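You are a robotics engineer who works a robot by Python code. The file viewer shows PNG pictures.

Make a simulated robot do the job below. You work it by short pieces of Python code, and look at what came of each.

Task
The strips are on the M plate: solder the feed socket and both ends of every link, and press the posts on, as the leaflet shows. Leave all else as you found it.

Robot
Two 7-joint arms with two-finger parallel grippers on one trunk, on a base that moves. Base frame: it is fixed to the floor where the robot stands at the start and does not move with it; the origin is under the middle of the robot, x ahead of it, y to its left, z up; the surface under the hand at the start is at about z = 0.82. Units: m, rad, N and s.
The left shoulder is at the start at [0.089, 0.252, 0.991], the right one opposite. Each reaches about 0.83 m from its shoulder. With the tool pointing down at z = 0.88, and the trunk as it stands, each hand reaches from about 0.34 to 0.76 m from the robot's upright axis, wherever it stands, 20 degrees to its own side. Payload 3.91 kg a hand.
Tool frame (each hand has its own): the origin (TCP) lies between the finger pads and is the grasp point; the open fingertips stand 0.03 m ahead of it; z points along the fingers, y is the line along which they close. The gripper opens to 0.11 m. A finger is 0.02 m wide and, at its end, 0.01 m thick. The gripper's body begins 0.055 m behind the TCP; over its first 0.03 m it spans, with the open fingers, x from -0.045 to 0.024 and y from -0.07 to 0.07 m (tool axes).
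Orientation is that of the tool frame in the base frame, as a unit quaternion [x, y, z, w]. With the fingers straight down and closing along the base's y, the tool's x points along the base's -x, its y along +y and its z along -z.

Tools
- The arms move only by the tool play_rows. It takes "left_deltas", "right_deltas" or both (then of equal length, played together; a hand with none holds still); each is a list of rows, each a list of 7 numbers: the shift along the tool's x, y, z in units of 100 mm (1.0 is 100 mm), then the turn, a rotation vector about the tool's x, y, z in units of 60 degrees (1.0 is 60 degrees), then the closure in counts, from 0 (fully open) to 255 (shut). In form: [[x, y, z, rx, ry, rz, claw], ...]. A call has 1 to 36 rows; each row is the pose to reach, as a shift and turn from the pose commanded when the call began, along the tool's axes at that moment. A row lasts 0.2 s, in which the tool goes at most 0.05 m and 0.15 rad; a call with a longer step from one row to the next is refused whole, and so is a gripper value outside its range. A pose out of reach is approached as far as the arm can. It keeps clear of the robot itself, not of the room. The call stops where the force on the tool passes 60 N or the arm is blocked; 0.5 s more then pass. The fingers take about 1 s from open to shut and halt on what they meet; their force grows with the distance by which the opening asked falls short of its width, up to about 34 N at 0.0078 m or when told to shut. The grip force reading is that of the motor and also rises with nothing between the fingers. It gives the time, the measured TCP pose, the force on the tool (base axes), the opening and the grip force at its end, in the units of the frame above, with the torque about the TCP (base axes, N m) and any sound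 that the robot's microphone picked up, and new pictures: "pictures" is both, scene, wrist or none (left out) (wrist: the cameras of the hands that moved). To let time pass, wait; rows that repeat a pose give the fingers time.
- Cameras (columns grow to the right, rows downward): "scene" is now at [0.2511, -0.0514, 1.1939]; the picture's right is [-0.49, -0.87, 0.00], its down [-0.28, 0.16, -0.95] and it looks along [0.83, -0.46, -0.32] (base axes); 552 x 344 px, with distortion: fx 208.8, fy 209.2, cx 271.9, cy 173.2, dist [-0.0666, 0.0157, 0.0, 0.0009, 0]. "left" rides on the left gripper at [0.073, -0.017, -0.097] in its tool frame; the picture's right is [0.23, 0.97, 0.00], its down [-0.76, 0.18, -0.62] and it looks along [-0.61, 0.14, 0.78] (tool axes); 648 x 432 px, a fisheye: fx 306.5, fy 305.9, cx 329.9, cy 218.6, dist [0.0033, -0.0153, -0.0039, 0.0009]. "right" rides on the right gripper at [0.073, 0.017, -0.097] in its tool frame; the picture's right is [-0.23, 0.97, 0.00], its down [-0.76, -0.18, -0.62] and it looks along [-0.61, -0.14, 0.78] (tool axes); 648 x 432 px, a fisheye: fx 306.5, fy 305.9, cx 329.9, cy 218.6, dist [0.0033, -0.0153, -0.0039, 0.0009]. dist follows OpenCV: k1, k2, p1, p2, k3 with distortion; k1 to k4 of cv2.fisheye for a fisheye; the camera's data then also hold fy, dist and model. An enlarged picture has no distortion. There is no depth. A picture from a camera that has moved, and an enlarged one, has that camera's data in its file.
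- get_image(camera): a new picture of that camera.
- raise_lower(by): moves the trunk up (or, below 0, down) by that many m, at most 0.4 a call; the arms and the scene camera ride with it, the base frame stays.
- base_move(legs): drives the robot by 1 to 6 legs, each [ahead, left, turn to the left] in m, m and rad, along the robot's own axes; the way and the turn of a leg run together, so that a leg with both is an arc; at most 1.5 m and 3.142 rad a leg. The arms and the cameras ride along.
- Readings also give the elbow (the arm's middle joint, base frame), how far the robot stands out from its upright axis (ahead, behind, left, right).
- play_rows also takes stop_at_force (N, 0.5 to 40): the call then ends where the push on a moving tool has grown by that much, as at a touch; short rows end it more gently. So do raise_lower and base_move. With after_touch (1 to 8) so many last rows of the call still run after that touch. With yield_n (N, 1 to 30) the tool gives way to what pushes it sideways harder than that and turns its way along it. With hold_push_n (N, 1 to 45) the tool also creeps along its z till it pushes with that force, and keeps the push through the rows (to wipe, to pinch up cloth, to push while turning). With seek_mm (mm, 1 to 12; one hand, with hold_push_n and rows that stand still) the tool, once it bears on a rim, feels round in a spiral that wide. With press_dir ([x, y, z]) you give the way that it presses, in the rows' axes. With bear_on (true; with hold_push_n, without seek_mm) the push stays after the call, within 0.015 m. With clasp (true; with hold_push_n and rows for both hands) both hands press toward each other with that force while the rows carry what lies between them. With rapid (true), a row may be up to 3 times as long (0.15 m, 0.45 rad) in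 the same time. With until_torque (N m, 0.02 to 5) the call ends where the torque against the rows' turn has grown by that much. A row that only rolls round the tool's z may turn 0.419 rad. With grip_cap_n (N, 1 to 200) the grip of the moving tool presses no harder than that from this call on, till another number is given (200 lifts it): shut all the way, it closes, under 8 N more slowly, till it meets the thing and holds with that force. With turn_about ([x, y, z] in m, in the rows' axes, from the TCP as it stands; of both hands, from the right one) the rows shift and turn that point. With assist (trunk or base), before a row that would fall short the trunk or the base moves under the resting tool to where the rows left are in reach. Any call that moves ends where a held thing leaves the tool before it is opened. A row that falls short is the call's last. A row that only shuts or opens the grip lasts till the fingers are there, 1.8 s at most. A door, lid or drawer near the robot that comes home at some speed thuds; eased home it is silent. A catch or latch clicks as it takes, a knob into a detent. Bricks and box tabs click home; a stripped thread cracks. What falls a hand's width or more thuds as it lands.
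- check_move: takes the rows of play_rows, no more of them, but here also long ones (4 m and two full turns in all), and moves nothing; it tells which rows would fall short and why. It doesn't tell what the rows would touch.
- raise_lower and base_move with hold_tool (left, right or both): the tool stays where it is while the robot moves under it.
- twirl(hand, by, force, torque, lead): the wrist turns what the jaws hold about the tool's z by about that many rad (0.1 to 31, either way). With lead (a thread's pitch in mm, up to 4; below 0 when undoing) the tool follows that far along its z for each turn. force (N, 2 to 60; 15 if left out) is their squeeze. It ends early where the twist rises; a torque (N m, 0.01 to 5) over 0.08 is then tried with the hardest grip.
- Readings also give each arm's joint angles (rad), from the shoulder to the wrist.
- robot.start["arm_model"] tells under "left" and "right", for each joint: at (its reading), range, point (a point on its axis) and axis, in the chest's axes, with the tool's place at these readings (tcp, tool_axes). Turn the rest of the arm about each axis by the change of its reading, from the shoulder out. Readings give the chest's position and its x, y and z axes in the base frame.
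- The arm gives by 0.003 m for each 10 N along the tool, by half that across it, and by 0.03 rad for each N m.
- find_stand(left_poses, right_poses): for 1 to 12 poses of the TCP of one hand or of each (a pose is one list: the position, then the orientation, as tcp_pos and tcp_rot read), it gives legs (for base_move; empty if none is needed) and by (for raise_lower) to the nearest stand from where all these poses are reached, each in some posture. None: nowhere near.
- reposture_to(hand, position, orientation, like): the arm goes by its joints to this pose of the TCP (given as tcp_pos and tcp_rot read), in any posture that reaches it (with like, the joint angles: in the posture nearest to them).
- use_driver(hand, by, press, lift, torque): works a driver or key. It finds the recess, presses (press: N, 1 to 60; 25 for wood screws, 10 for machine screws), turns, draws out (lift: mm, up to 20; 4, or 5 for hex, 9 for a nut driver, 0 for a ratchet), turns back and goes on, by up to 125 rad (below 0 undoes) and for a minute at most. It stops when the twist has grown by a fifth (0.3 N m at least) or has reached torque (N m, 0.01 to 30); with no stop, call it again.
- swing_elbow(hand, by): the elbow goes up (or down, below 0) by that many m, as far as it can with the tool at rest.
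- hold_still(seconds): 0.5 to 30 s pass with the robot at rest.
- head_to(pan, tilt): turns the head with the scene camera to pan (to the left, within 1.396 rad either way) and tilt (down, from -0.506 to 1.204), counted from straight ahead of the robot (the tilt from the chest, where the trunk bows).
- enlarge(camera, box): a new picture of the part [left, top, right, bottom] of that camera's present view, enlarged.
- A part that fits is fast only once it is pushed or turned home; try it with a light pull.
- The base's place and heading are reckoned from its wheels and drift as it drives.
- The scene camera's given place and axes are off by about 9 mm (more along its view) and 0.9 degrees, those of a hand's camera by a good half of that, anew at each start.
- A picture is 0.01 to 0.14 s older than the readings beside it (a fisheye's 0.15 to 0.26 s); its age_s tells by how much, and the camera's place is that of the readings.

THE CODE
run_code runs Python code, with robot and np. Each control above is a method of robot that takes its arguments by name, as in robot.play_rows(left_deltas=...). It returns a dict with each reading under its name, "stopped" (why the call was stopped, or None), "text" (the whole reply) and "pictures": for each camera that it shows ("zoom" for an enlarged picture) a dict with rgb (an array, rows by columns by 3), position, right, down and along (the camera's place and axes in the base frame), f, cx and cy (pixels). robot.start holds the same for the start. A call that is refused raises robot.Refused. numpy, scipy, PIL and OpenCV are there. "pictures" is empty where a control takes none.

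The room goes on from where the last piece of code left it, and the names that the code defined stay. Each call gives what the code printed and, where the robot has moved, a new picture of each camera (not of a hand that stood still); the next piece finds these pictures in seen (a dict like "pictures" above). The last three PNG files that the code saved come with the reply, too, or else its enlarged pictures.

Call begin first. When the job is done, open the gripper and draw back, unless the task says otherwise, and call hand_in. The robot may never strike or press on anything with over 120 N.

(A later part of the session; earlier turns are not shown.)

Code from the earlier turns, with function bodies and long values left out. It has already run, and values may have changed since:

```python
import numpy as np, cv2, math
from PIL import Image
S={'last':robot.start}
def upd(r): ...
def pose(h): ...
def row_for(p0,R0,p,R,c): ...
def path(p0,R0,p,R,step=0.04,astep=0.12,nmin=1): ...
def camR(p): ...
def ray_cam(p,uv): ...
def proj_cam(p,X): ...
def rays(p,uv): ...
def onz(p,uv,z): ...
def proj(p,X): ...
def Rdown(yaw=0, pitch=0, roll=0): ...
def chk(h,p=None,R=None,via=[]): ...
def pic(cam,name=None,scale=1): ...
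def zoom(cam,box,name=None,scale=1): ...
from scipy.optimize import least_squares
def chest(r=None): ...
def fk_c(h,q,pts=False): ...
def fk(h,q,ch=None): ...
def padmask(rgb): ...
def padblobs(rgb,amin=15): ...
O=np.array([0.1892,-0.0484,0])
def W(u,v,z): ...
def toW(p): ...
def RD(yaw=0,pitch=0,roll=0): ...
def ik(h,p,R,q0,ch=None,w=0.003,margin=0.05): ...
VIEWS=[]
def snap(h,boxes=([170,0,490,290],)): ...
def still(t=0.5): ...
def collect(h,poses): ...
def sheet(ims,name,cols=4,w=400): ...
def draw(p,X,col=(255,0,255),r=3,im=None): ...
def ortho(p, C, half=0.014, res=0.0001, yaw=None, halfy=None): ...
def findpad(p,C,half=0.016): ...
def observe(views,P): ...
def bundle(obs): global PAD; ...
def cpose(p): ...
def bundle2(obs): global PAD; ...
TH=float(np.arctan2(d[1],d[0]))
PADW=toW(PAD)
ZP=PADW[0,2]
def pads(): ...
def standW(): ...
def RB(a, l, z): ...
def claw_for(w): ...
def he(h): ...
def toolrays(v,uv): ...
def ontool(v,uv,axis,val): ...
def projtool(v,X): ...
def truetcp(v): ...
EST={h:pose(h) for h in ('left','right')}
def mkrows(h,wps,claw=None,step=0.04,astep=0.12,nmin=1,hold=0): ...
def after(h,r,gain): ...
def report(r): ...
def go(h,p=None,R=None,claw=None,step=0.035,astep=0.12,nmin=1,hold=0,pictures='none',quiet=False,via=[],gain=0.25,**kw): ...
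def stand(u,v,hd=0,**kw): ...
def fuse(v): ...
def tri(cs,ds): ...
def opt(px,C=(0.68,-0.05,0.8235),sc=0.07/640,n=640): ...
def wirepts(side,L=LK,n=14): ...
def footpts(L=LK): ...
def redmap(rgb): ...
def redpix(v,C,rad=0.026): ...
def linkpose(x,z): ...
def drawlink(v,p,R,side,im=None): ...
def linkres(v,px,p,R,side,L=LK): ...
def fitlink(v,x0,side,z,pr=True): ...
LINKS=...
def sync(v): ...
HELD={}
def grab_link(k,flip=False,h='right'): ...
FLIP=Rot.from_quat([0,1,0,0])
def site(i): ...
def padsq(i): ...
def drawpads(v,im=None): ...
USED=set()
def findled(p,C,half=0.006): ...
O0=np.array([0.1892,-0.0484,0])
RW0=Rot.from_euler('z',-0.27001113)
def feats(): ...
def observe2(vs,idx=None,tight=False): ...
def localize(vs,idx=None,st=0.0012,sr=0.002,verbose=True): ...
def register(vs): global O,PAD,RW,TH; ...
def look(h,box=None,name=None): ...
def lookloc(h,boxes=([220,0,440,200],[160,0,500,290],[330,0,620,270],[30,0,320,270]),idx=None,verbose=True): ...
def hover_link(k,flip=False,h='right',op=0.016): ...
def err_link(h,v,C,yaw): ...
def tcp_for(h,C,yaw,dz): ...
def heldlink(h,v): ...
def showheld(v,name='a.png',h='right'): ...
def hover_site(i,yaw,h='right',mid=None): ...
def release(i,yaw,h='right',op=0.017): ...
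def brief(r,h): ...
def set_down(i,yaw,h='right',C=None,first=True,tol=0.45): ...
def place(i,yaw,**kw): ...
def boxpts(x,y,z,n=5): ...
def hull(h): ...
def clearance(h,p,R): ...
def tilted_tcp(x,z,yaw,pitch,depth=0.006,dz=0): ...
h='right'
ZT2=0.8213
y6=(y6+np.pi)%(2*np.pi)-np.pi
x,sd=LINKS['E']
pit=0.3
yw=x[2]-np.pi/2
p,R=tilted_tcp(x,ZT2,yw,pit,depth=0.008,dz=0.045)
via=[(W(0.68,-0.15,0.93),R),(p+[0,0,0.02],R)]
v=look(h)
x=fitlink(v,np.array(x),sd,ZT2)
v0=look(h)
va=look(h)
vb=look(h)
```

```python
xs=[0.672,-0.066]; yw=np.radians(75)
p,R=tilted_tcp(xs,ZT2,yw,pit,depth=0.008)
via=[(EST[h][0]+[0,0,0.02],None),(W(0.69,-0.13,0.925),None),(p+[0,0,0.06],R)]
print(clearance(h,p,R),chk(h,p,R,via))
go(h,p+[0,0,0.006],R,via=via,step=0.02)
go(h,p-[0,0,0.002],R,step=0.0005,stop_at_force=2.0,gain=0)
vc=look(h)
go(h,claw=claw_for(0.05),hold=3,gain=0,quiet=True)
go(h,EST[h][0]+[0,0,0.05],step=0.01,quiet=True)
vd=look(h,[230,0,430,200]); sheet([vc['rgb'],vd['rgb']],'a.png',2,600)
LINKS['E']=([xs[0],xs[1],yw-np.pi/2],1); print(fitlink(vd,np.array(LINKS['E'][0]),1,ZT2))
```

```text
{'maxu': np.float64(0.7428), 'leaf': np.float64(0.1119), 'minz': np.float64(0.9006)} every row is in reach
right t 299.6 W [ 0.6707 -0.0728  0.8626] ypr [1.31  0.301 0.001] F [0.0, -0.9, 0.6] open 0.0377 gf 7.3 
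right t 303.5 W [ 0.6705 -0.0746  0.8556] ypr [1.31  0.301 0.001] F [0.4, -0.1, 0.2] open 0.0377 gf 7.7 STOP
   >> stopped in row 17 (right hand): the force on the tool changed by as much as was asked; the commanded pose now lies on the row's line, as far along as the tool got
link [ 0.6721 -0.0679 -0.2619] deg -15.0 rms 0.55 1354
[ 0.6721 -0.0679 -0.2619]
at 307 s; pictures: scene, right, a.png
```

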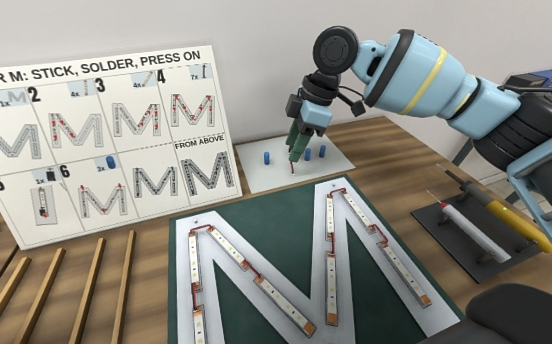

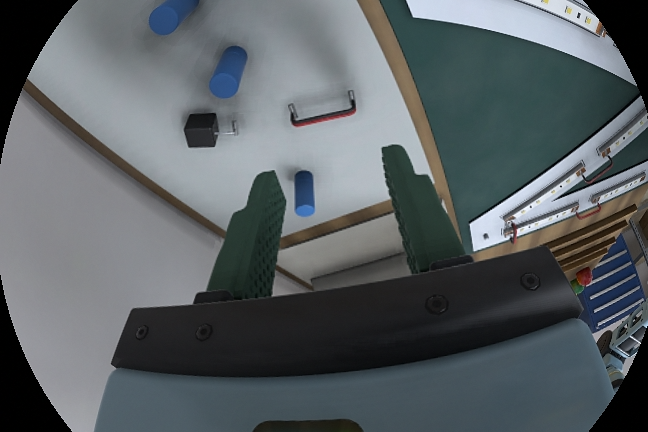

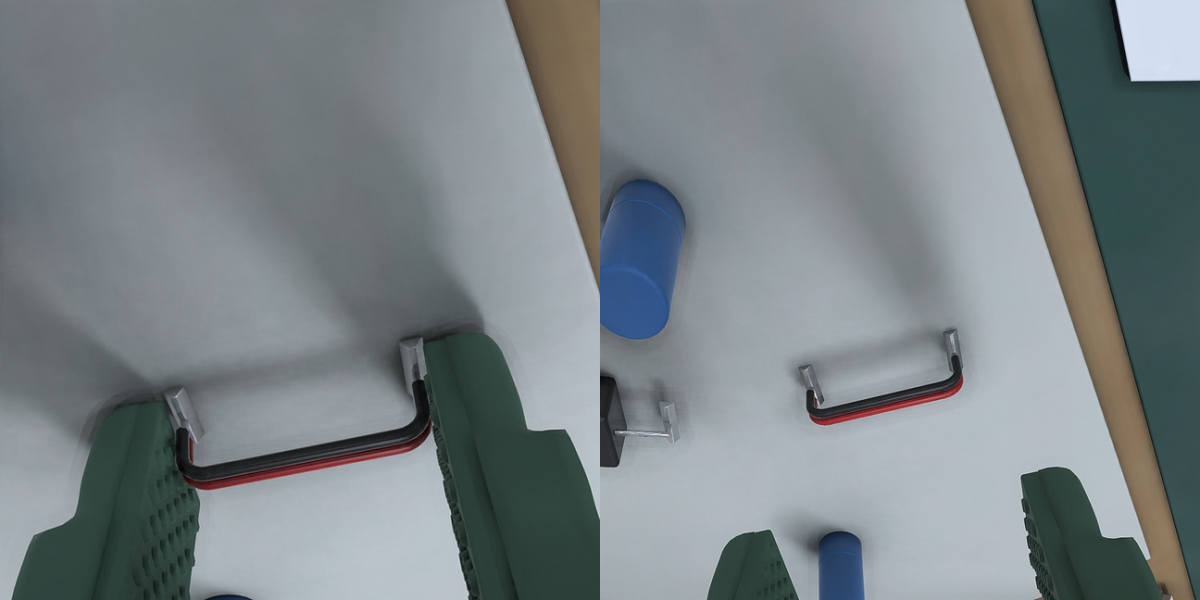

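```python
SV=[fuse(zoom('right',[165,90,265,170]))]; SVO=(O.copy(),TH)
Image.fromarray(SV[0]['rgb']).save('b.png')
v=hover_link('E'); v2=grab_link('E')
go(h,W(0.55,-0.08,0.94),RD(1.0),quiet=True)
r=stand(0.01,0.12)
r=robot.head_to(pan=-0.25,tilt=0.9); upd(r)
```

```text
link [ 0.6724 -0.0695 -0.2644] deg -15.1 rms 0.61 2026
link [ 0.6719 -0.0688 -0.2653] deg -15.2 rms 0.6 1777
link in tool mm [ 1.19  0.29 48.55]
right t 313.9 W [ 0.6712 -0.0695  0.8569] ypr [-0.264  0.002 -0.001] F [0.4, 0.2, -0.4] open 0.0169 gf 0.0 
link [ 0.6716 -0.0687 -0.2663] deg -15.3 rms 0.58 1938
link in tool mm [-0.15  0.11 35.7 ]
right t 316.1 W [ 0.6711 -0.0696  0.8571] ypr [-0.264  0.002 -0.001] F [0.5, 0.1, -0.3] open 0.0038 gf 15.0 
right t 317.9 W [ 0.6719 -0.0679  0.9074] ypr [-0.264  0.002 -0.001] F [-0.2, -0.4, 0.2] open 0.0038 gf 14.9 
stand [ 0.0157  0.1214 -0.008 ] None
at 324 s; pictures: scene, right, left, b.png, a.png
```

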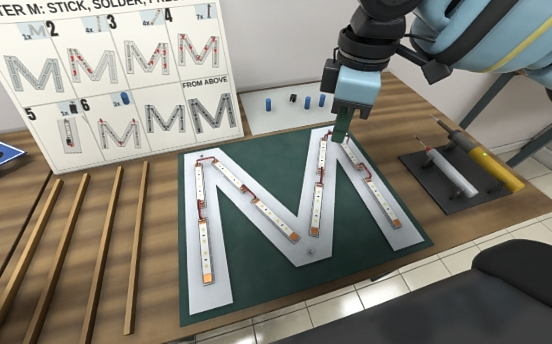

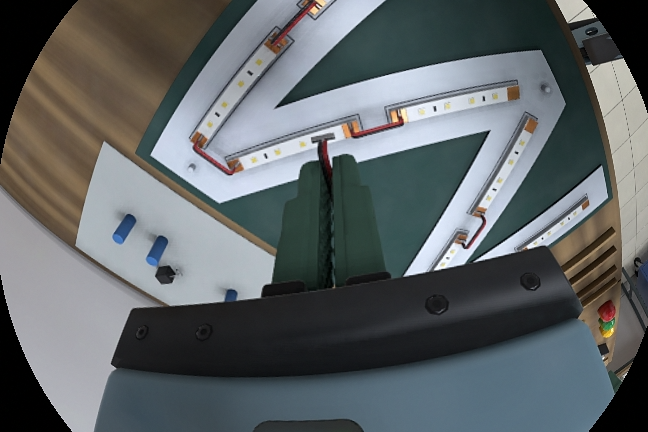

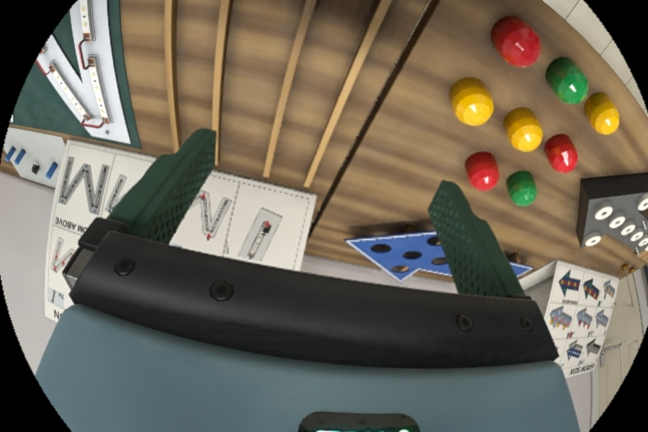

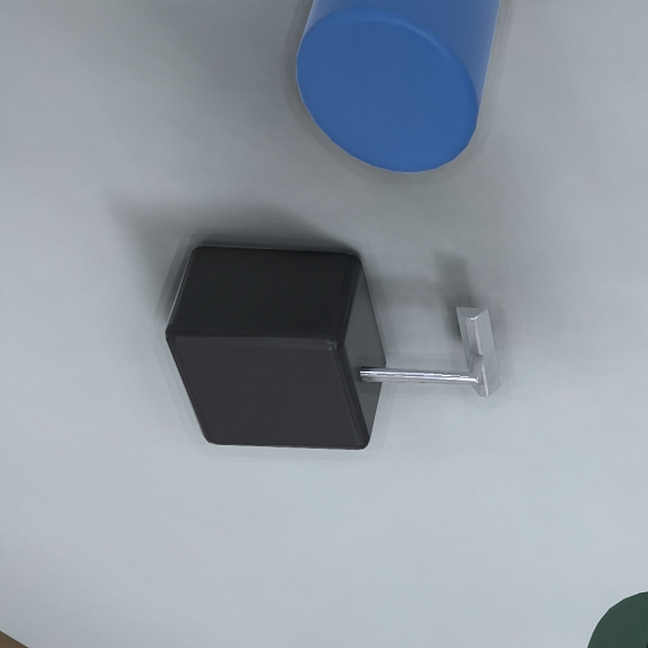

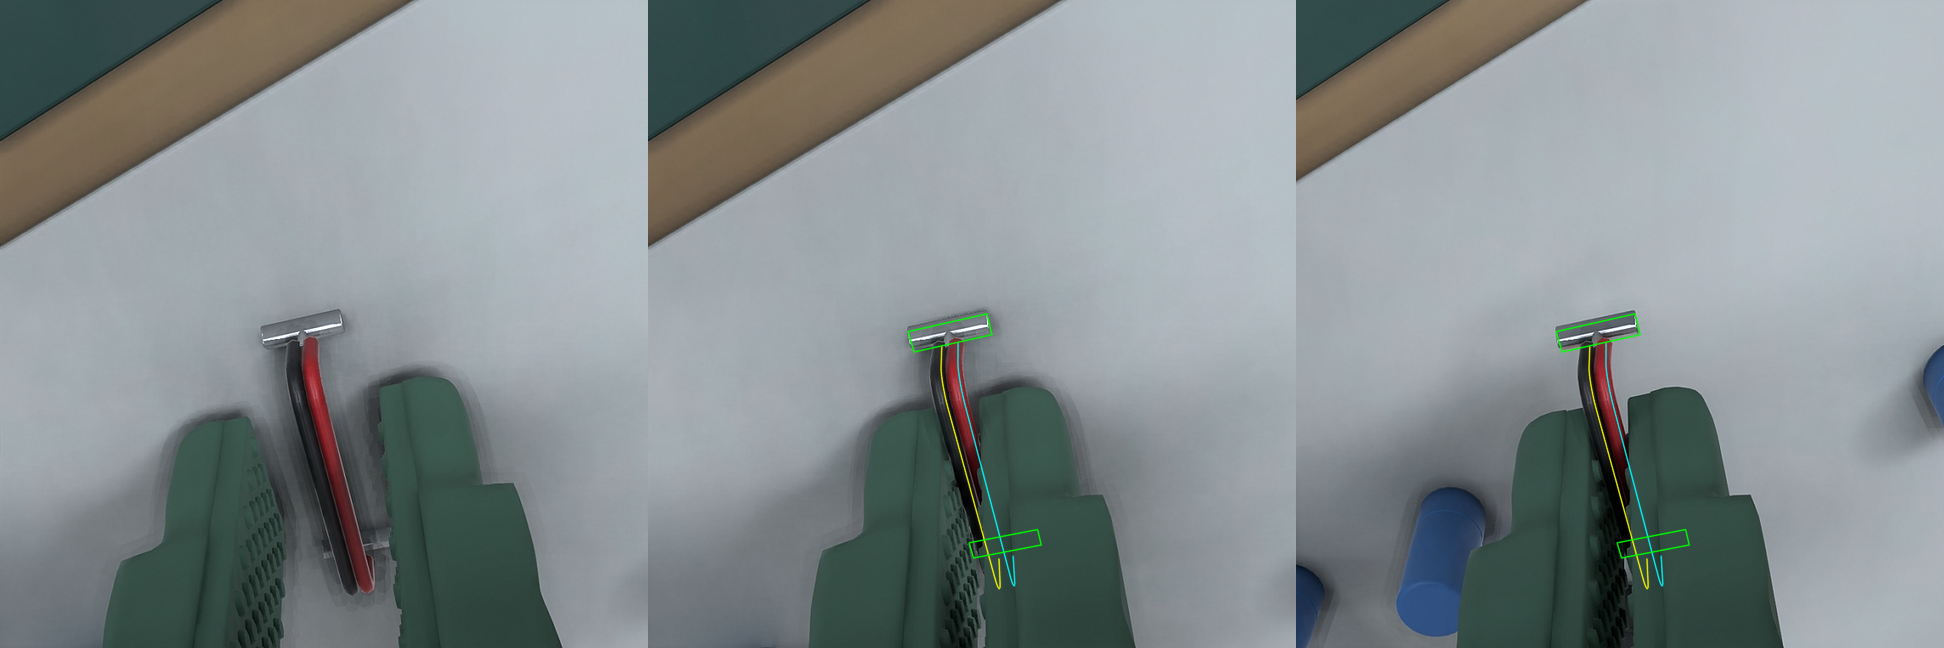

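```python
def rereg(h='right'):
    still(); vs=[zoom(h,b) for b in ([220,0,440,200],[330,0,620,270],[30,0,320,270])]; register(vs)
rereg()
HELD['right']['rel'][:2]+=[0.0003,-0.0001]
place(3,site(3)[1]+np.pi)
```

```text
reg n 34 moved mm [-1.5 -0.2  0. ] turn -0.0016 rms 0.2
reg n 34 moved mm [-0.  0.  0.] turn 0.0 rms 0.19
   loc n 31 shift mm [-0.05 -0.66  0.91] rot mrad [ 0.6 -1.2 -1.8] res 0.11
   link off by mm [-0.46  0.43 26.06] rot mrad [ 0.2  4.7 -2.3]
   loc n 22 shift mm [-0.13 -1.    0.35] rot mrad [-0.   0.6  0.7] res 0.09
   link off by mm [-0.45 -0.29  4.19] rot mrad [-2.1 -4.1  6.4]
   link off by mm [ 0.2  -0.35  0.81] rot mrad [-2.  -4.1  6.5]
   link off by mm [ 0.2  -0.35  0.81] rot mrad [-2.  -4.1  6.5]
   loc n 26 shift mm [ 0.22 -0.98 -0.19] rot mrad [ 0.  -0.5 -1.3] res 0.11
link [0.3633 0.016  1.5787] deg 90.5 rms 0.6 1580
placed off mm [ 0.23 -0.23] deg 0.46
at 334 s; pictures: scene, right, b.png, a.png
```

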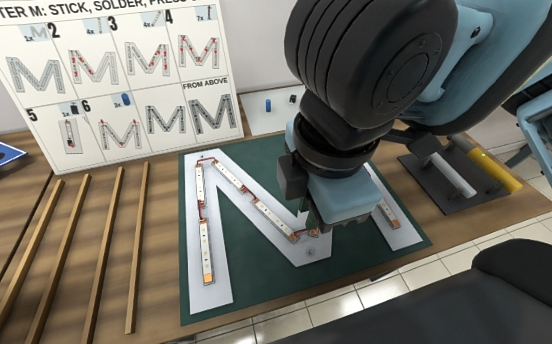

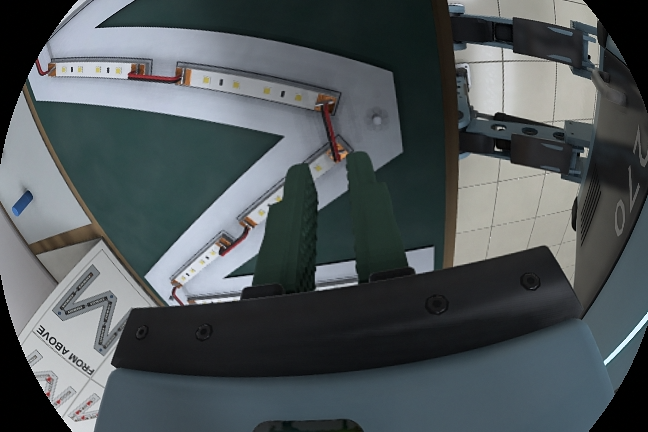

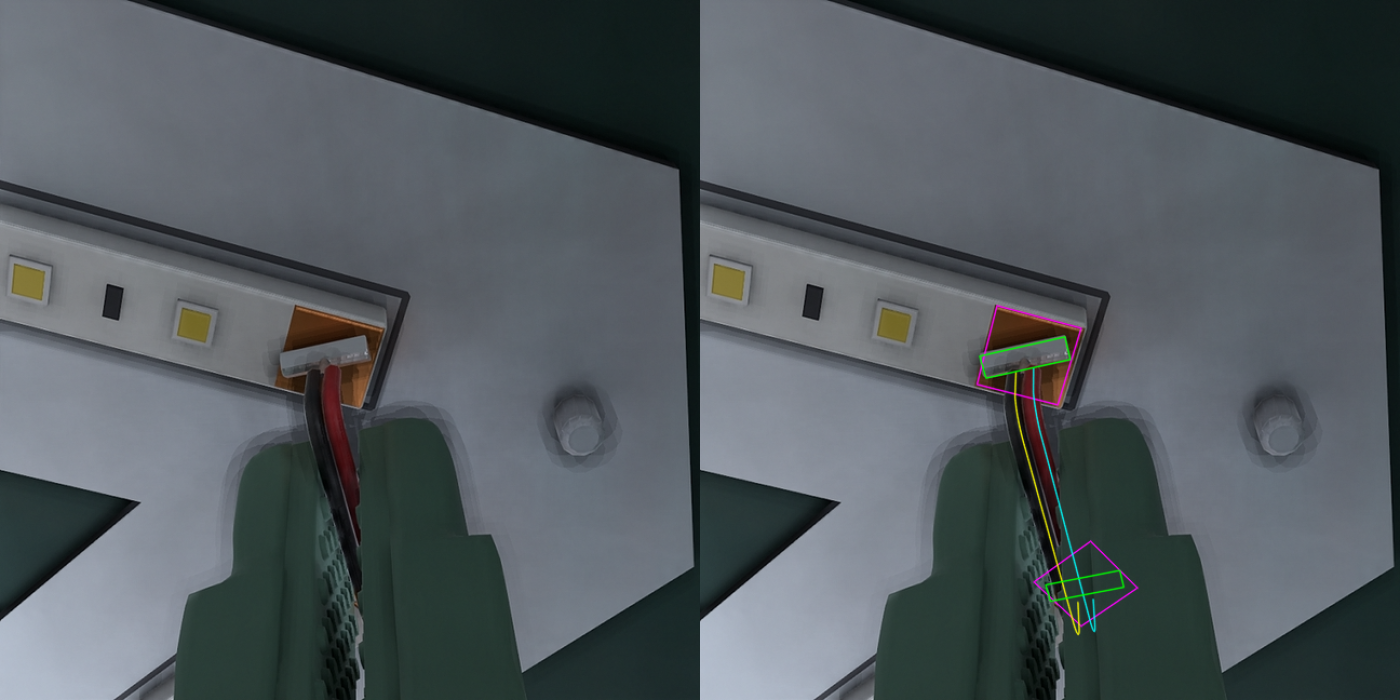

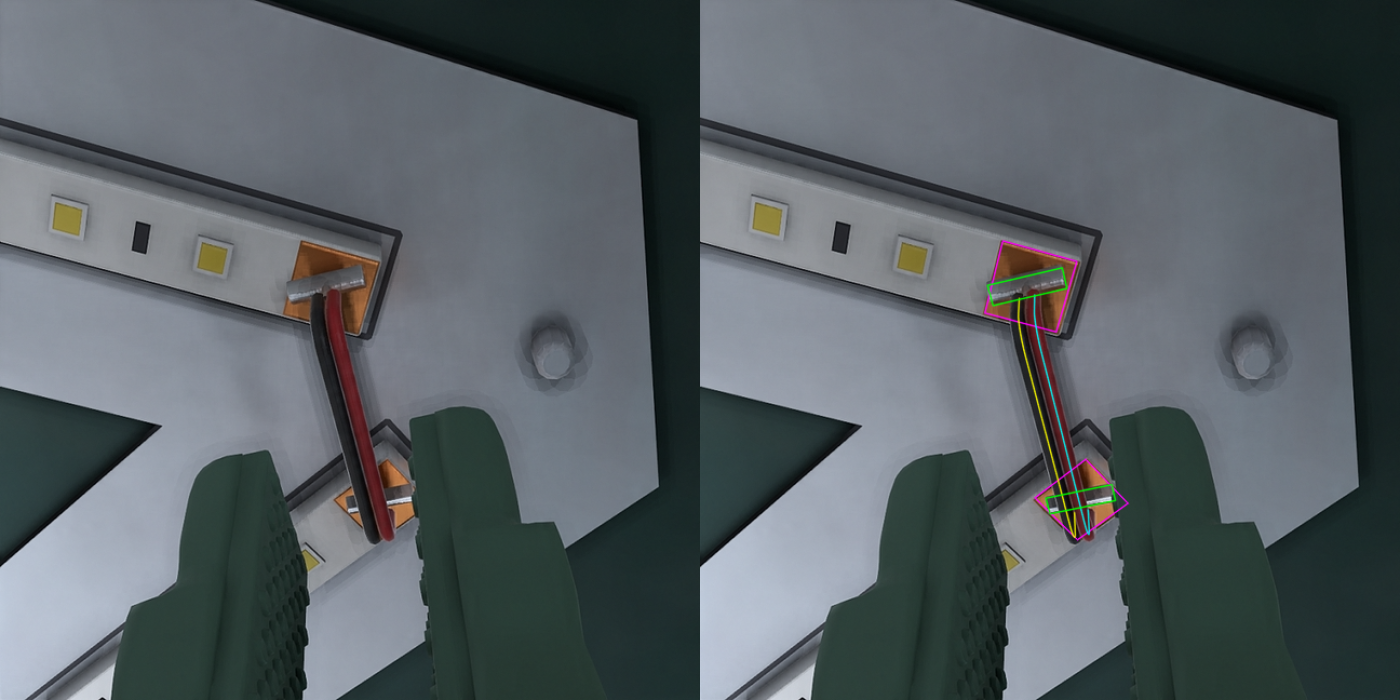

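```python
go(h,W(0.52,-0.06,0.94),RD(0.3),quiet=True)
r=stand(0.08,0.12); rereg()
go(h,W(0.735,-0.094,0.905),RD(-0.5),claw=claw_for(0.03),via=[(W(0.68,-0.08,0.94),RD(-0.5))])
v=look(h,[270,60,380,170]); sync(v); SV.append(v)
Image.fromarray(v['rgb']).resize((1296,1296),Image.LANCZOS).save('a.png')
Image.fromarray(SV[0]['rgb']).resize((1296,1296),Image.LANCZOS).save('b.png')
```

```text
stand [ 0.0814  0.1205 -0.0004] None
reg n 24 moved mm [-0. -1.  0.] turn 0.0023 rms 0.17
reg n 24 moved mm [ 0.  0. -0.] turn -0.0 rms 0.17
right t 340.5 W [ 0.7363 -0.0971  0.9046] ypr [-0.5    0.004  0.002] F [0.3, -0.5, 0.2] open 0.0305 gf 0.0
at 341 s; pictures: scene, right, left, a.png, b.png
```

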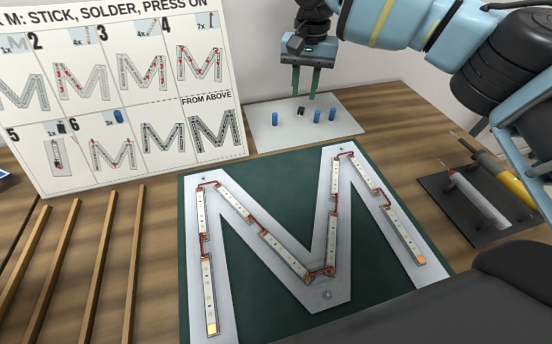

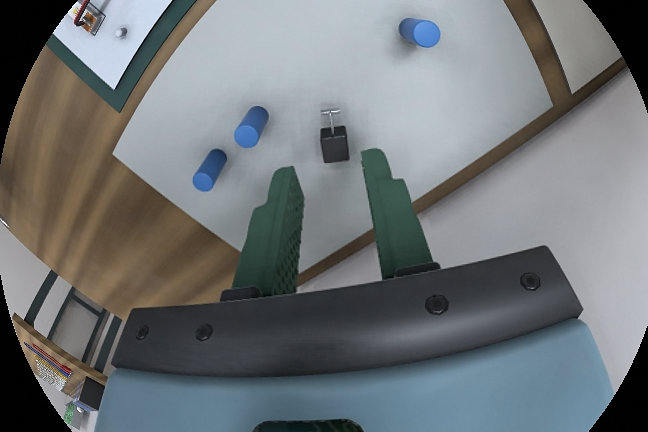

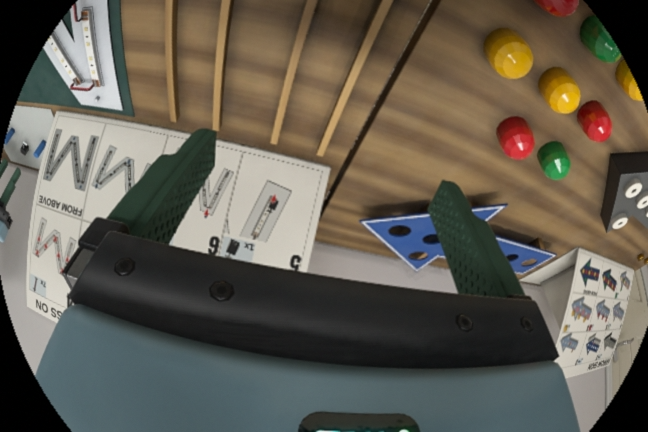

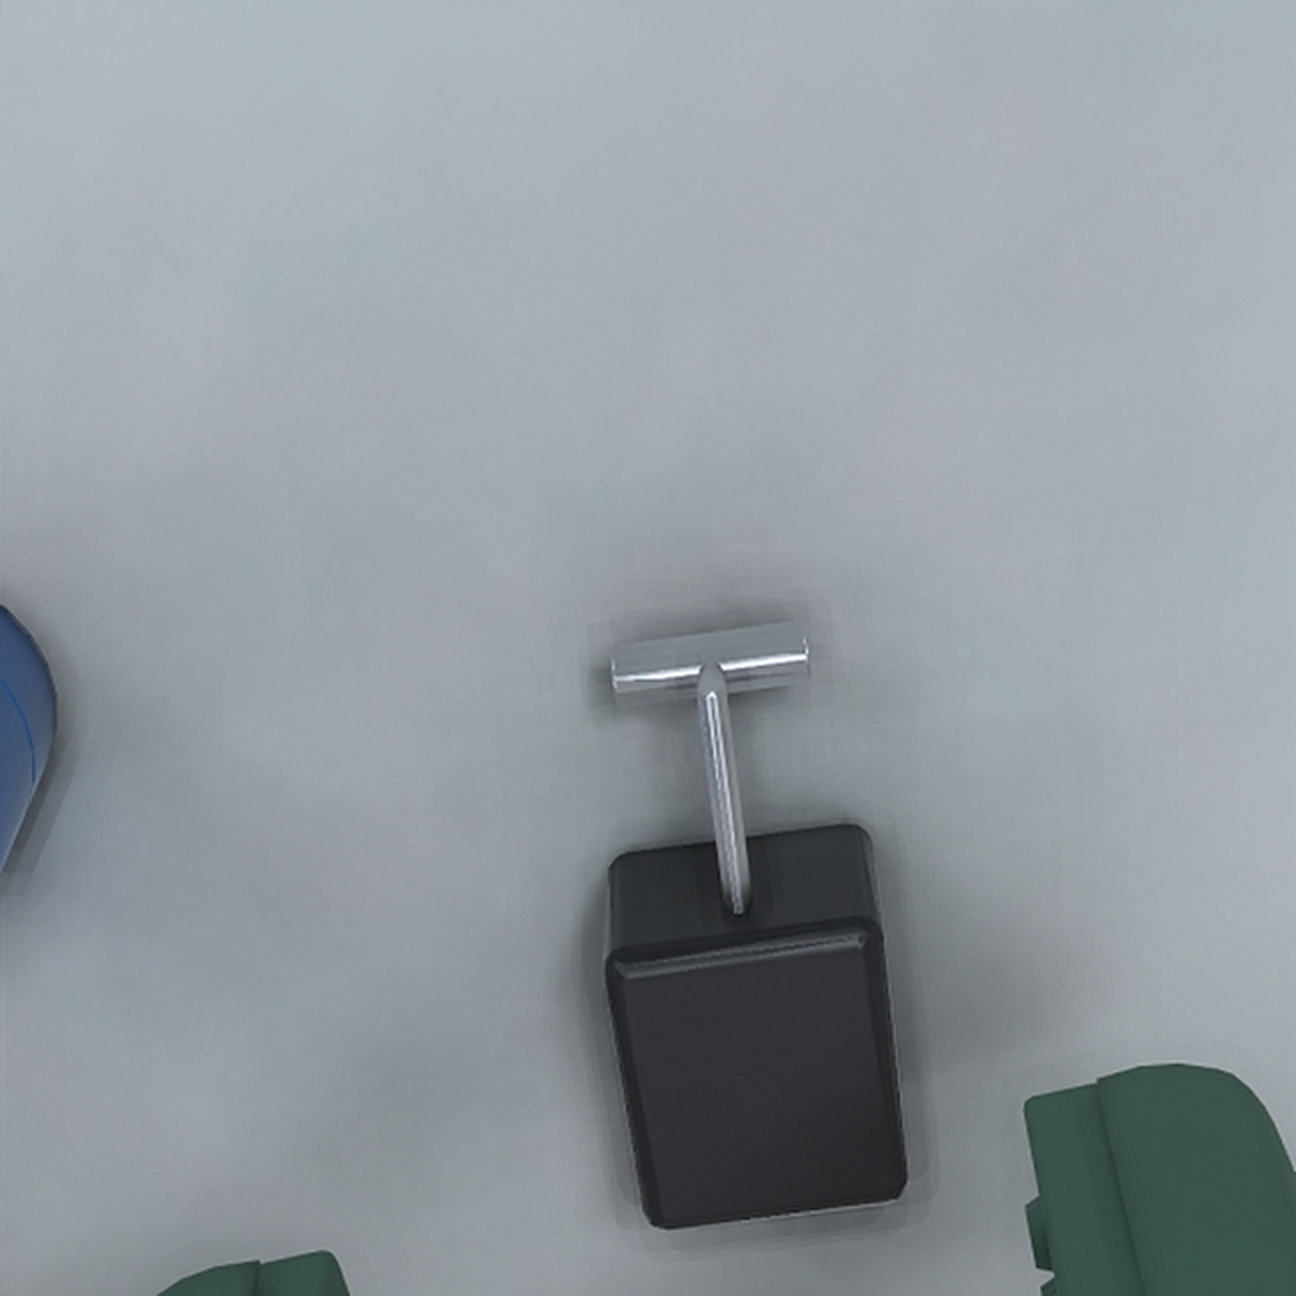

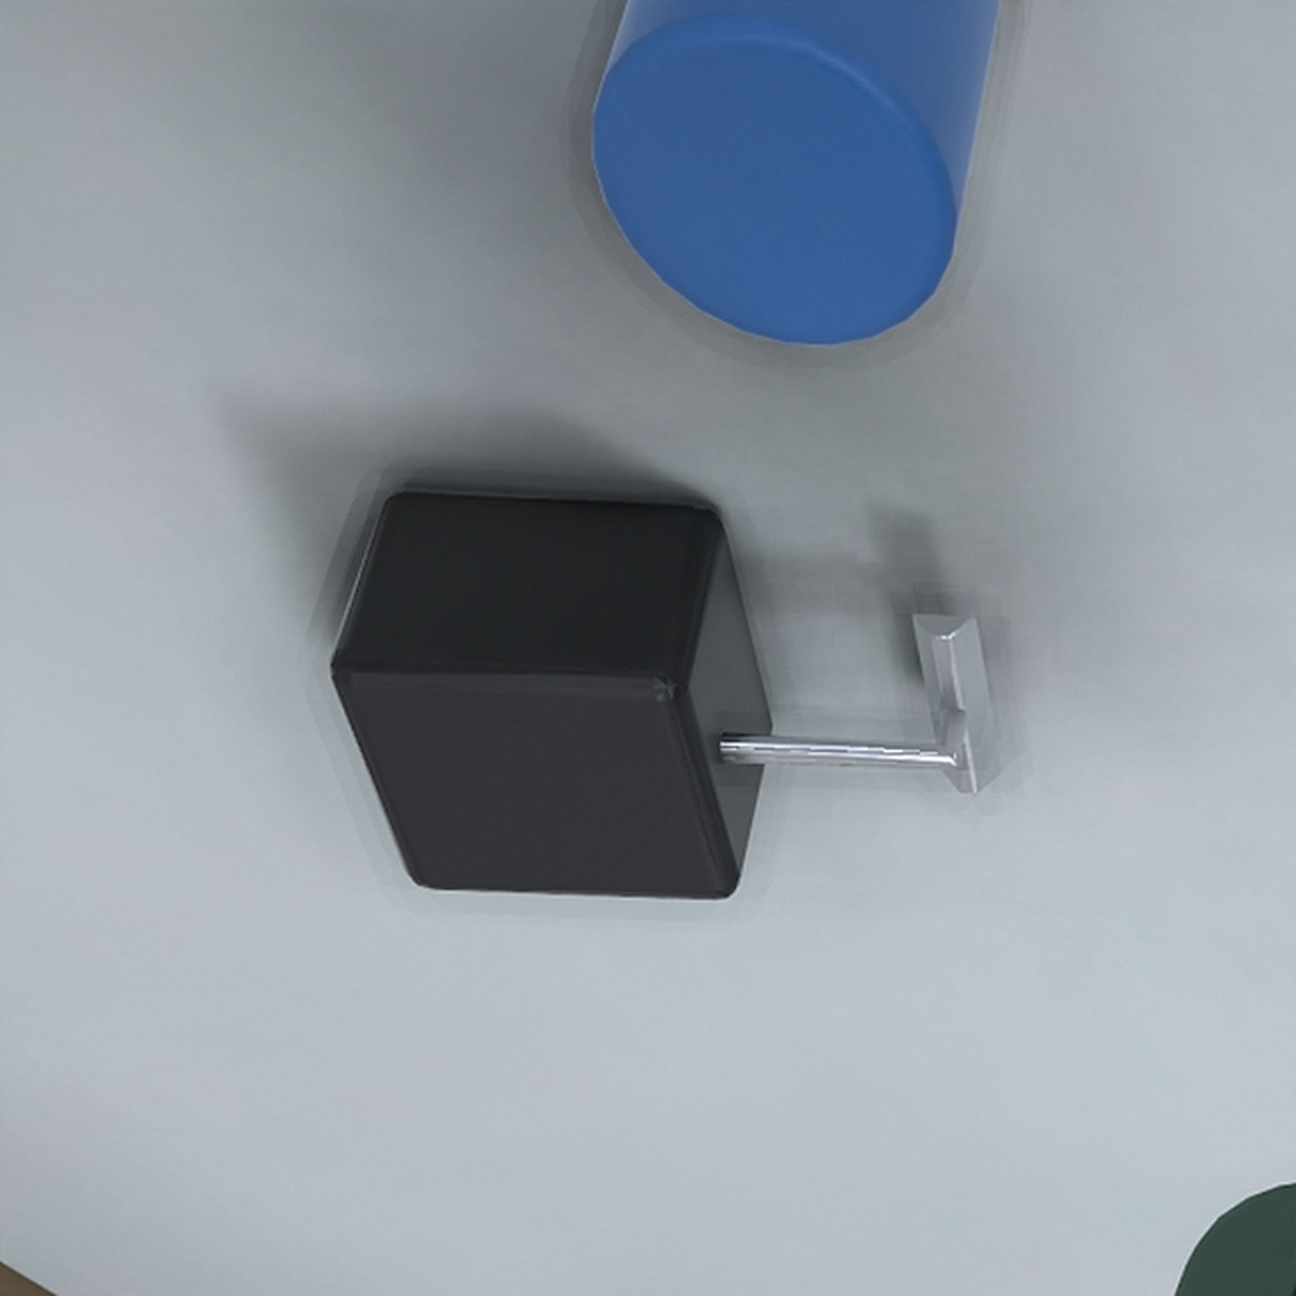

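```python
def sockpts(q):
    L,Wd,H,d,hf=q; a,b=L/2,Wd/2
    return dict(t_nr=(-a,-b,H),t_nl=(-a,b,H),t_fl=(a,b,H),t_fr=(a,-b,H),b_nr=(-a,-b,0),b_nl=(-a,b,0),b_fr=(a,-b,0),b_fl=(a,b,0),
      f_or=(-d-0.0016,-0.0053,hf),f_ol=(-d-0.0016,0.0053,hf),f_ir=(-d+0.0016,-0.0053,hf),f_il=(-d+0.0016,0.0053,hf))
oa=dict(t_nr=(603,953),t_nl=(882,915),t_fl=(912,1195),t_fr=(648,1232),b_nr=(608,856),b_nl=(870,820),f_or=(609,646),f_ol=(805,620),f_ir=(617,706),f_il=(811,680))
ob_=dict(t_fr=(328,668),t_nr=(684,680),t_fl=(414,890),t_nl=(738,902),b_fr=(388,489),b_nr=(722,506),f_ir=(912,613),f_or=(974,616),f_ol=(1002,770))
def f(x):
    P=sockpts(x[:5]); res=[]
    for v_,o,xx in ((SV[1],oa,x[5:8]),(SV[0],ob_,x[8:11])):
        p,R=linkpose(xx,ZT2); res.append((proj(v_,p+R.apply([P[k] for k in o]))-(np.array(list(o.values()))/2-0.25)).ravel())
    return np.concatenate(res)
s=least_squares(f,[0.016,0.013,0.014,0.018,0.005,0.742,-0.098,-0.5,0.742,-0.098,-0.5],x_scale=0.001); print(s.x,np.abs(s.fun).max(),np.sqrt((s.fun**2).mean()))
SQ=s.x[:5]; xs=s.x[5:8]
def drawsock(v,p,R,im=None):
    im=v['rgb'].copy() if im is None else im; P=sockpts(SQ)
    for loop in (['t_nr','t_nl','t_fl','t_fr'],['b_nr','b_nl','b_fl','b_fr'],['f_or','f_ol','f_il','f_ir']):
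        cv2.polylines(im,[(proj(v,p+R.apply([P[k] for k in loop]))*16).astype(np.int32)],True,(0,255,0),1,cv2.LINE_AA,4)
    return im
# height of the plate: its outer corners from the calibration views
def corner_z(C,js):
    out=[]
    for z in (0.8235,0.825,0.8265):
        ims=[ortho(VIEWS[j],O0+RW0.apply([C[0],C[1],z]),0.006,0.00006,yaw=-0.27001)[0] for j in js]; out+=ims
    sheet(out,'a.png',len(js),200)
corner_z((0.4055,0.0163),[1,2,5,7,10,12,13,16,18])
```

```text
[ 0.0174  0.0155  0.0146  0.0207  0.0051  0.7407 -0.096  -0.5918  0.7411
 -0.0954 -0.597 ] 3.1281284218702012 1.1675567303553154
at 341 s; pictures: a.png
```

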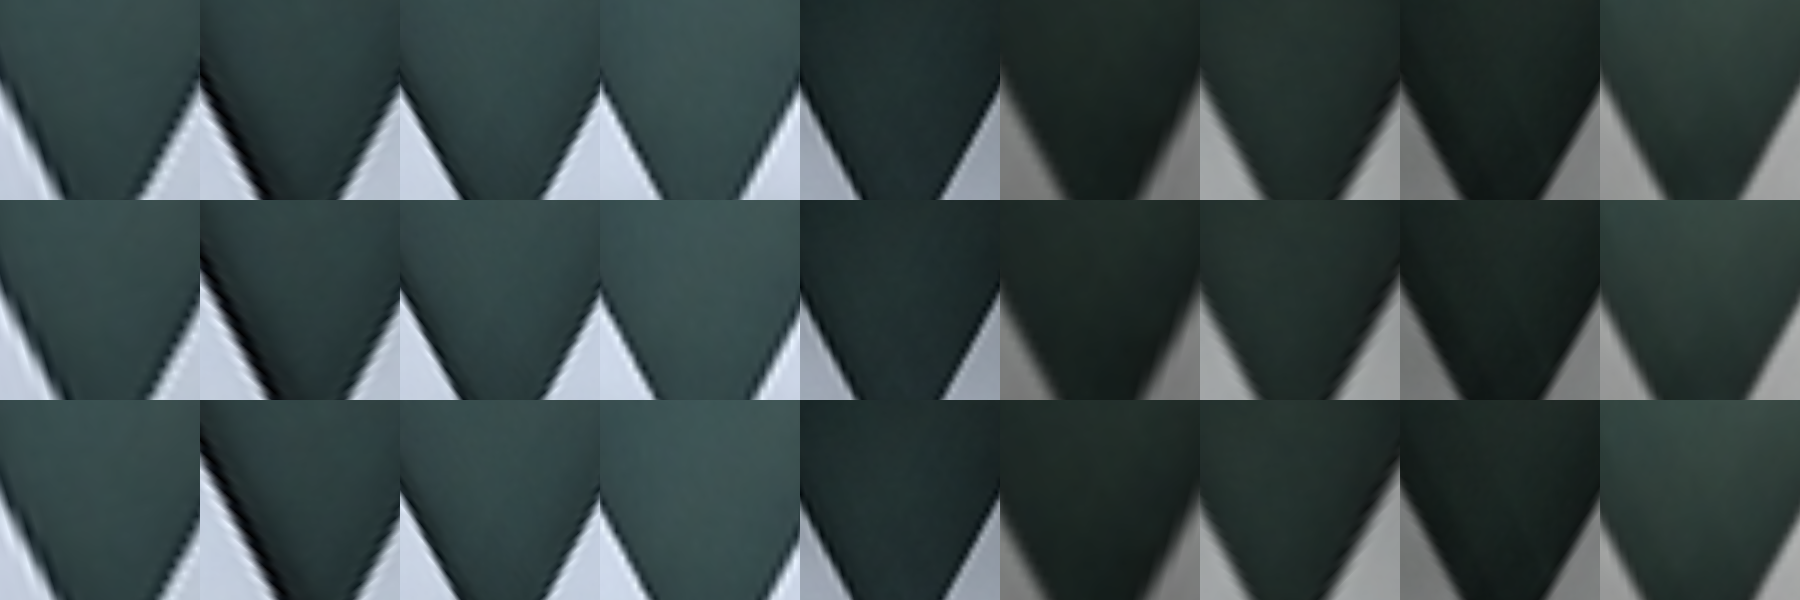

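```python
print(clearance(h,W(xs[0],xs[1],0.86),RD(xs[2])))
go(h,W(xs[0],xs[1],ZT2+0.034+0.018),RD(xs[2]),gain=0,step=0.012)
v=look(h); im1=drawsock(v,*linkpose(xs,ZT2))
go(h,W(xs[0],xs[1],ZT2+0.034),RD(xs[2]),gain=0,step=0.005,stop_at_force=4)
v=look(h); im2=drawsock(v,*linkpose(xs,ZT2)); sheet([im1,im2],'a.png',2,700)
```

```text
{'maxu': np.float64(0.8086), 'leaf': np.float64(0.067), 'minz': np.float64(0.915)}
right t 342.1 W [ 0.7423 -0.0971  0.8723] ypr [-0.592 -0.002 -0.001] F [-0.4, -0.2, 0.5] open 0.0305 gf 0.1 
right t 343.8 W [ 0.742  -0.0969  0.8553] ypr [-0.592 -0.     0.   ] F [-0.3, -0.2, -0.2] open 0.0305 gf 0.0
at 344 s; pictures: scene, right, a.png
```

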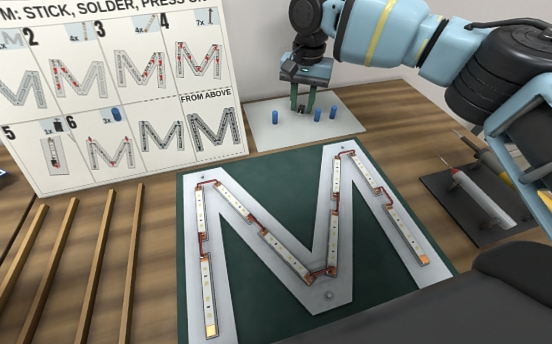

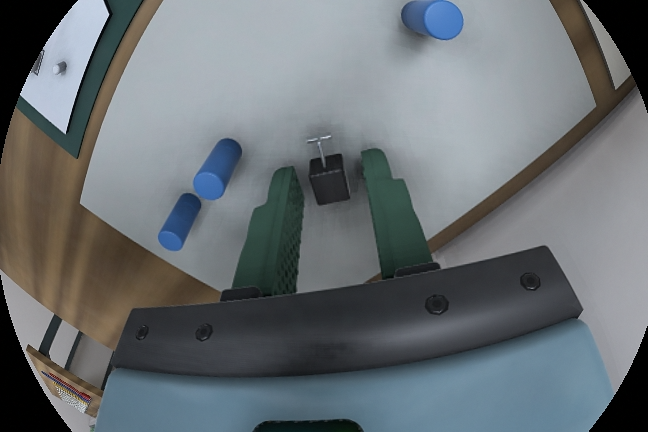

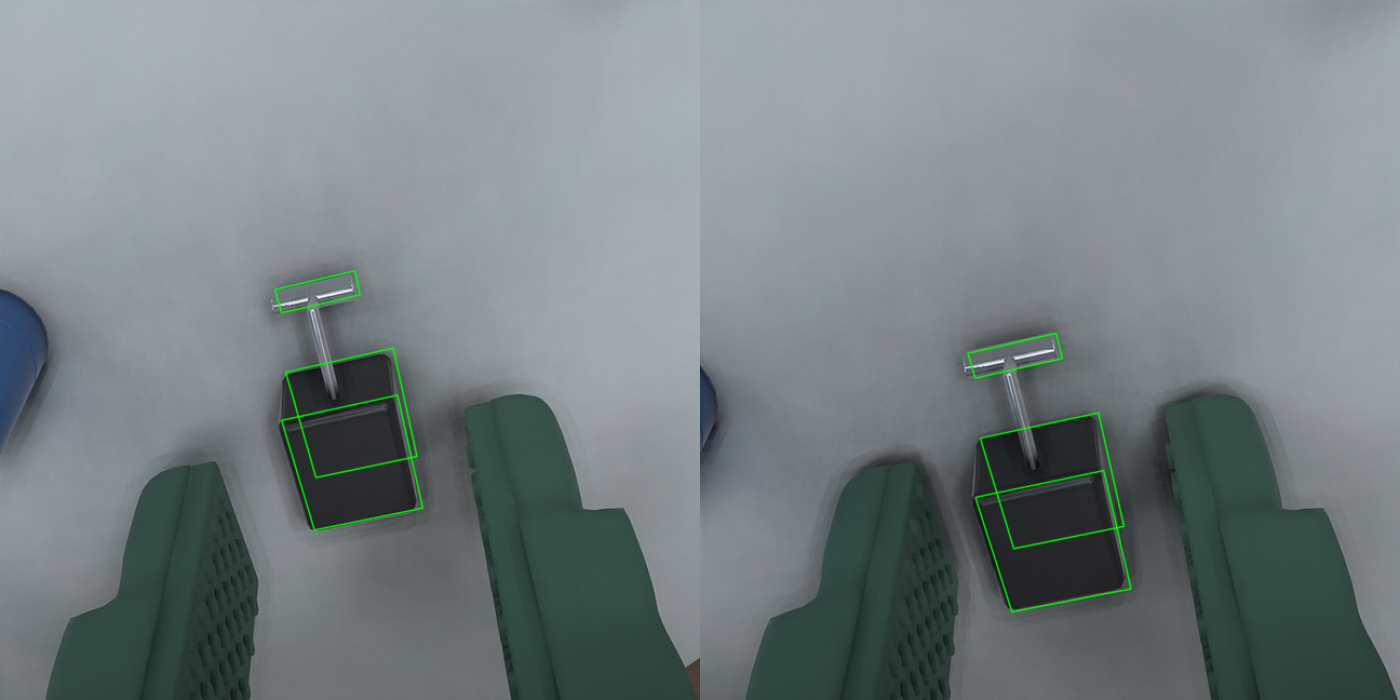

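```python
pt,Rt=truetcp(v); rel=Rt.inv().apply(linkpose(xs,ZT2)[0]-pt); print(rel)
go(h,claw=255,hold=5,gain=0,grip_cap_n=12)
go(h,EST[h][0]+[0,0,0.06],step=0.015,gain=0)
v=look(h,[275,105,385,215]); pt,Rt=truetcp(v); rel[1]=0
Image.fromarray(drawsock(v,pt+Rt.apply(rel),Rt*FLIP)).resize((1296,1296),Image.LANCZOS).save('a.png'); vsock=v
go(h,W(0.52,-0.04,0.94),RD(0.8),via=[(W(0.66,-0.08,0.94),RD(-0.3))])
r=stand(-0.03,0.22); rereg()
Cs=np.array([PADW[0,0]-SQ[3],PADW[0,1],ZP-SQ[4]])
print(chk(h,W(Cs[0],Cs[1],0.86),RD(np.pi-0.001),[(W(0.38,0.12,0.93),RD(2.0)),(W(Cs[0],Cs[1],0.92),RD(np.pi-0.001))]))
```

```text
[ 0.0006 -0.0004  0.0342]
right t 346.7 W [ 0.742  -0.0967  0.8557] ypr [-0.592  0.001  0.003] F [0.1, -0.5, -0.4] open 0.0153 gf 10.2 
right t 348.1 W [ 0.7399 -0.0953  0.917 ] ypr [-0.59   0.003  0.003] F [-0.6, 0.2, -0.3] open 0.0153 gf 9.9 
right t 351.8 W [ 0.5211 -0.0404  0.9408] ypr [ 0.799 -0.001  0.004] F [1.0, 0.0, -0.3] open 0.0153 gf 10.0 
stand [-0.0319  0.2191 -0.0096] None
reg n 36 moved mm [1.1 2.6 0. ] turn -0.0013 rms 0.09
reg n 37 moved mm [-0. -0.  0.] turn -0.0 rms 0.09
every row is in reach
at 354 s; pictures: scene, right, left, a.png
```

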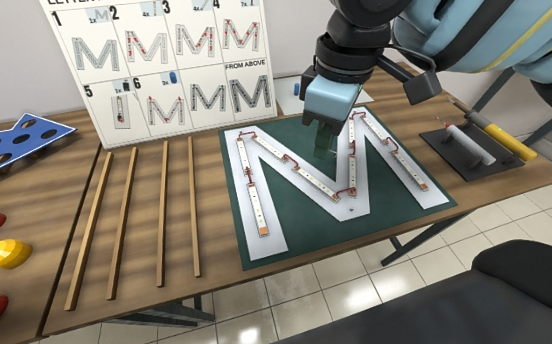

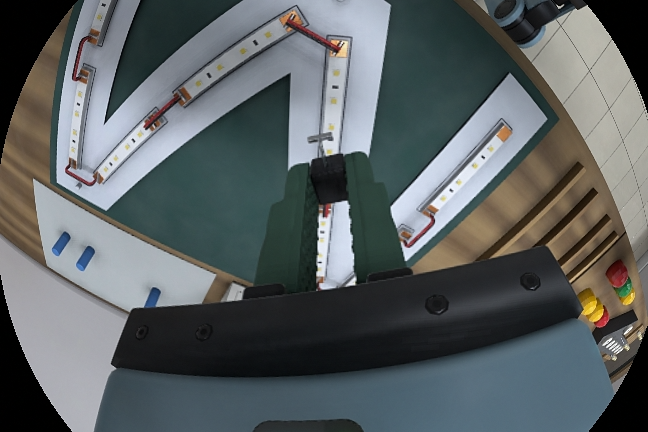

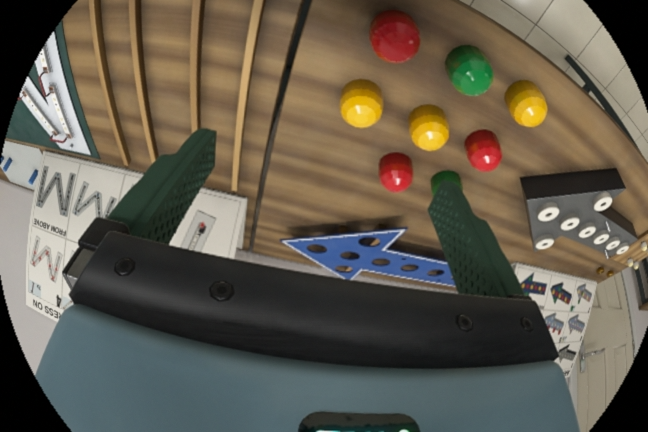

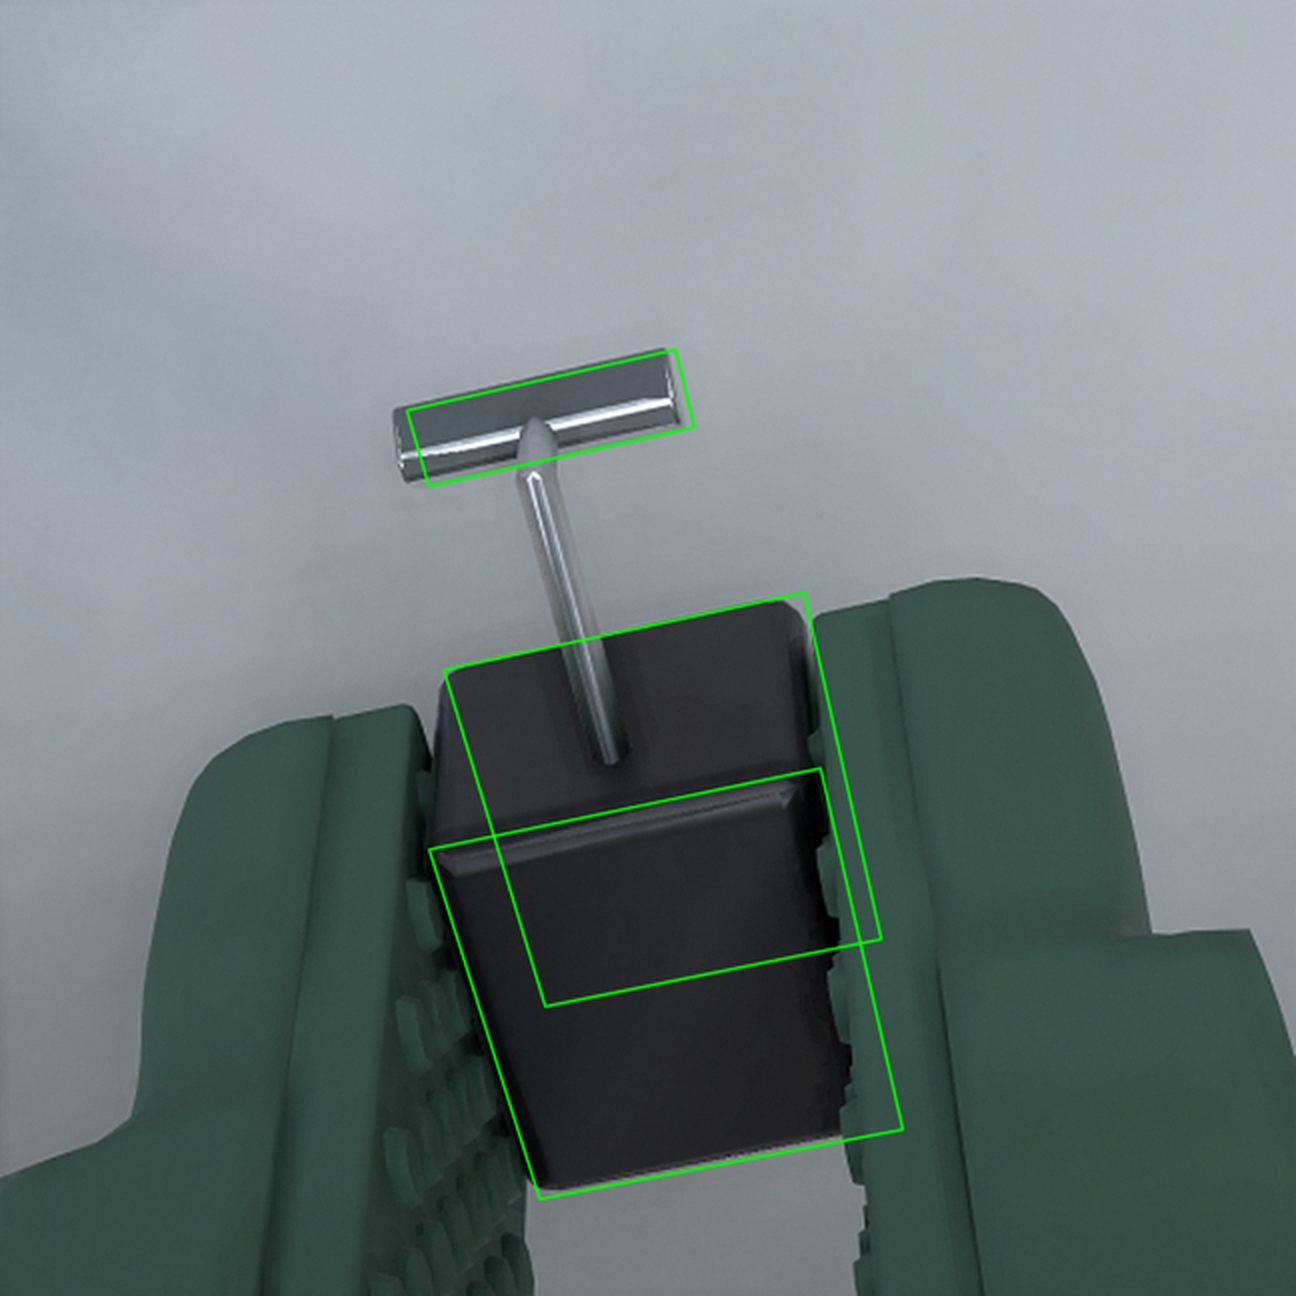

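```python
relb=rel+[0,-0.0004,0]
HELD[h]=dict(rel=rel+[SQ[3]+0.0001,-0.0006,-SQ[4]],side=1)
C=PADW[0].copy(); yw=np.pi-0.002
p,R=tcp_for(h,C,yw,0.025)
go(h,p,R,via=[(W(0.38,0.12,0.93),RD(2.0)),(p+[0,0,0.035],R)],hold=1)
v,vs=lookloc(h); sync(v); err_link(h,v,C,yw)
USED.add(0)
go(h,*tcp_for(h,C,yw,0.005),gain=0,step=0.012,quiet=True)
v,vs=lookloc(h); sync(v); err_link(h,v,C,yw)
v=set_down(-5,yw,C=C+[0,0,0.0005],tol=0.5)
pt,Rt=truetcp(v); sheet([v['rgb'],drawsock(v,pt+Rt.apply(relb),Rt*FLIP,drawpads(v))],'a.png',2,800); print(S['last']['right_ft_force'])
```

```text
right t 359.1 W [0.3141 0.1765 0.8848] ypr [ 3.139 -0.002 -0.   ] F [0.1, 0.0, -0.7] open 0.0153 gf 10.1 
   loc n 20 shift mm [-0.25 -1.76 -0.14] rot mrad [-0.5 -0.   0.8] res 0.11
   link off by mm [-0.13  0.59 26.65] rot mrad [ 0.1 -3.9 -2.3]
   loc n 14 shift mm [ 0.86 -2.9   0.29] rot mrad [1.  0.3 0.9] res 0.08
   link off by mm [ 0.65 -0.15  4.19] rot mrad [1.5 1.8 6.2]
   link off by mm [-0.28  0.06  0.9 ] rot mrad [1.4 4.  6.3]
[-0.1, 0.7, 0.3]
at 362 s; pictures: scene, right, a.png
```

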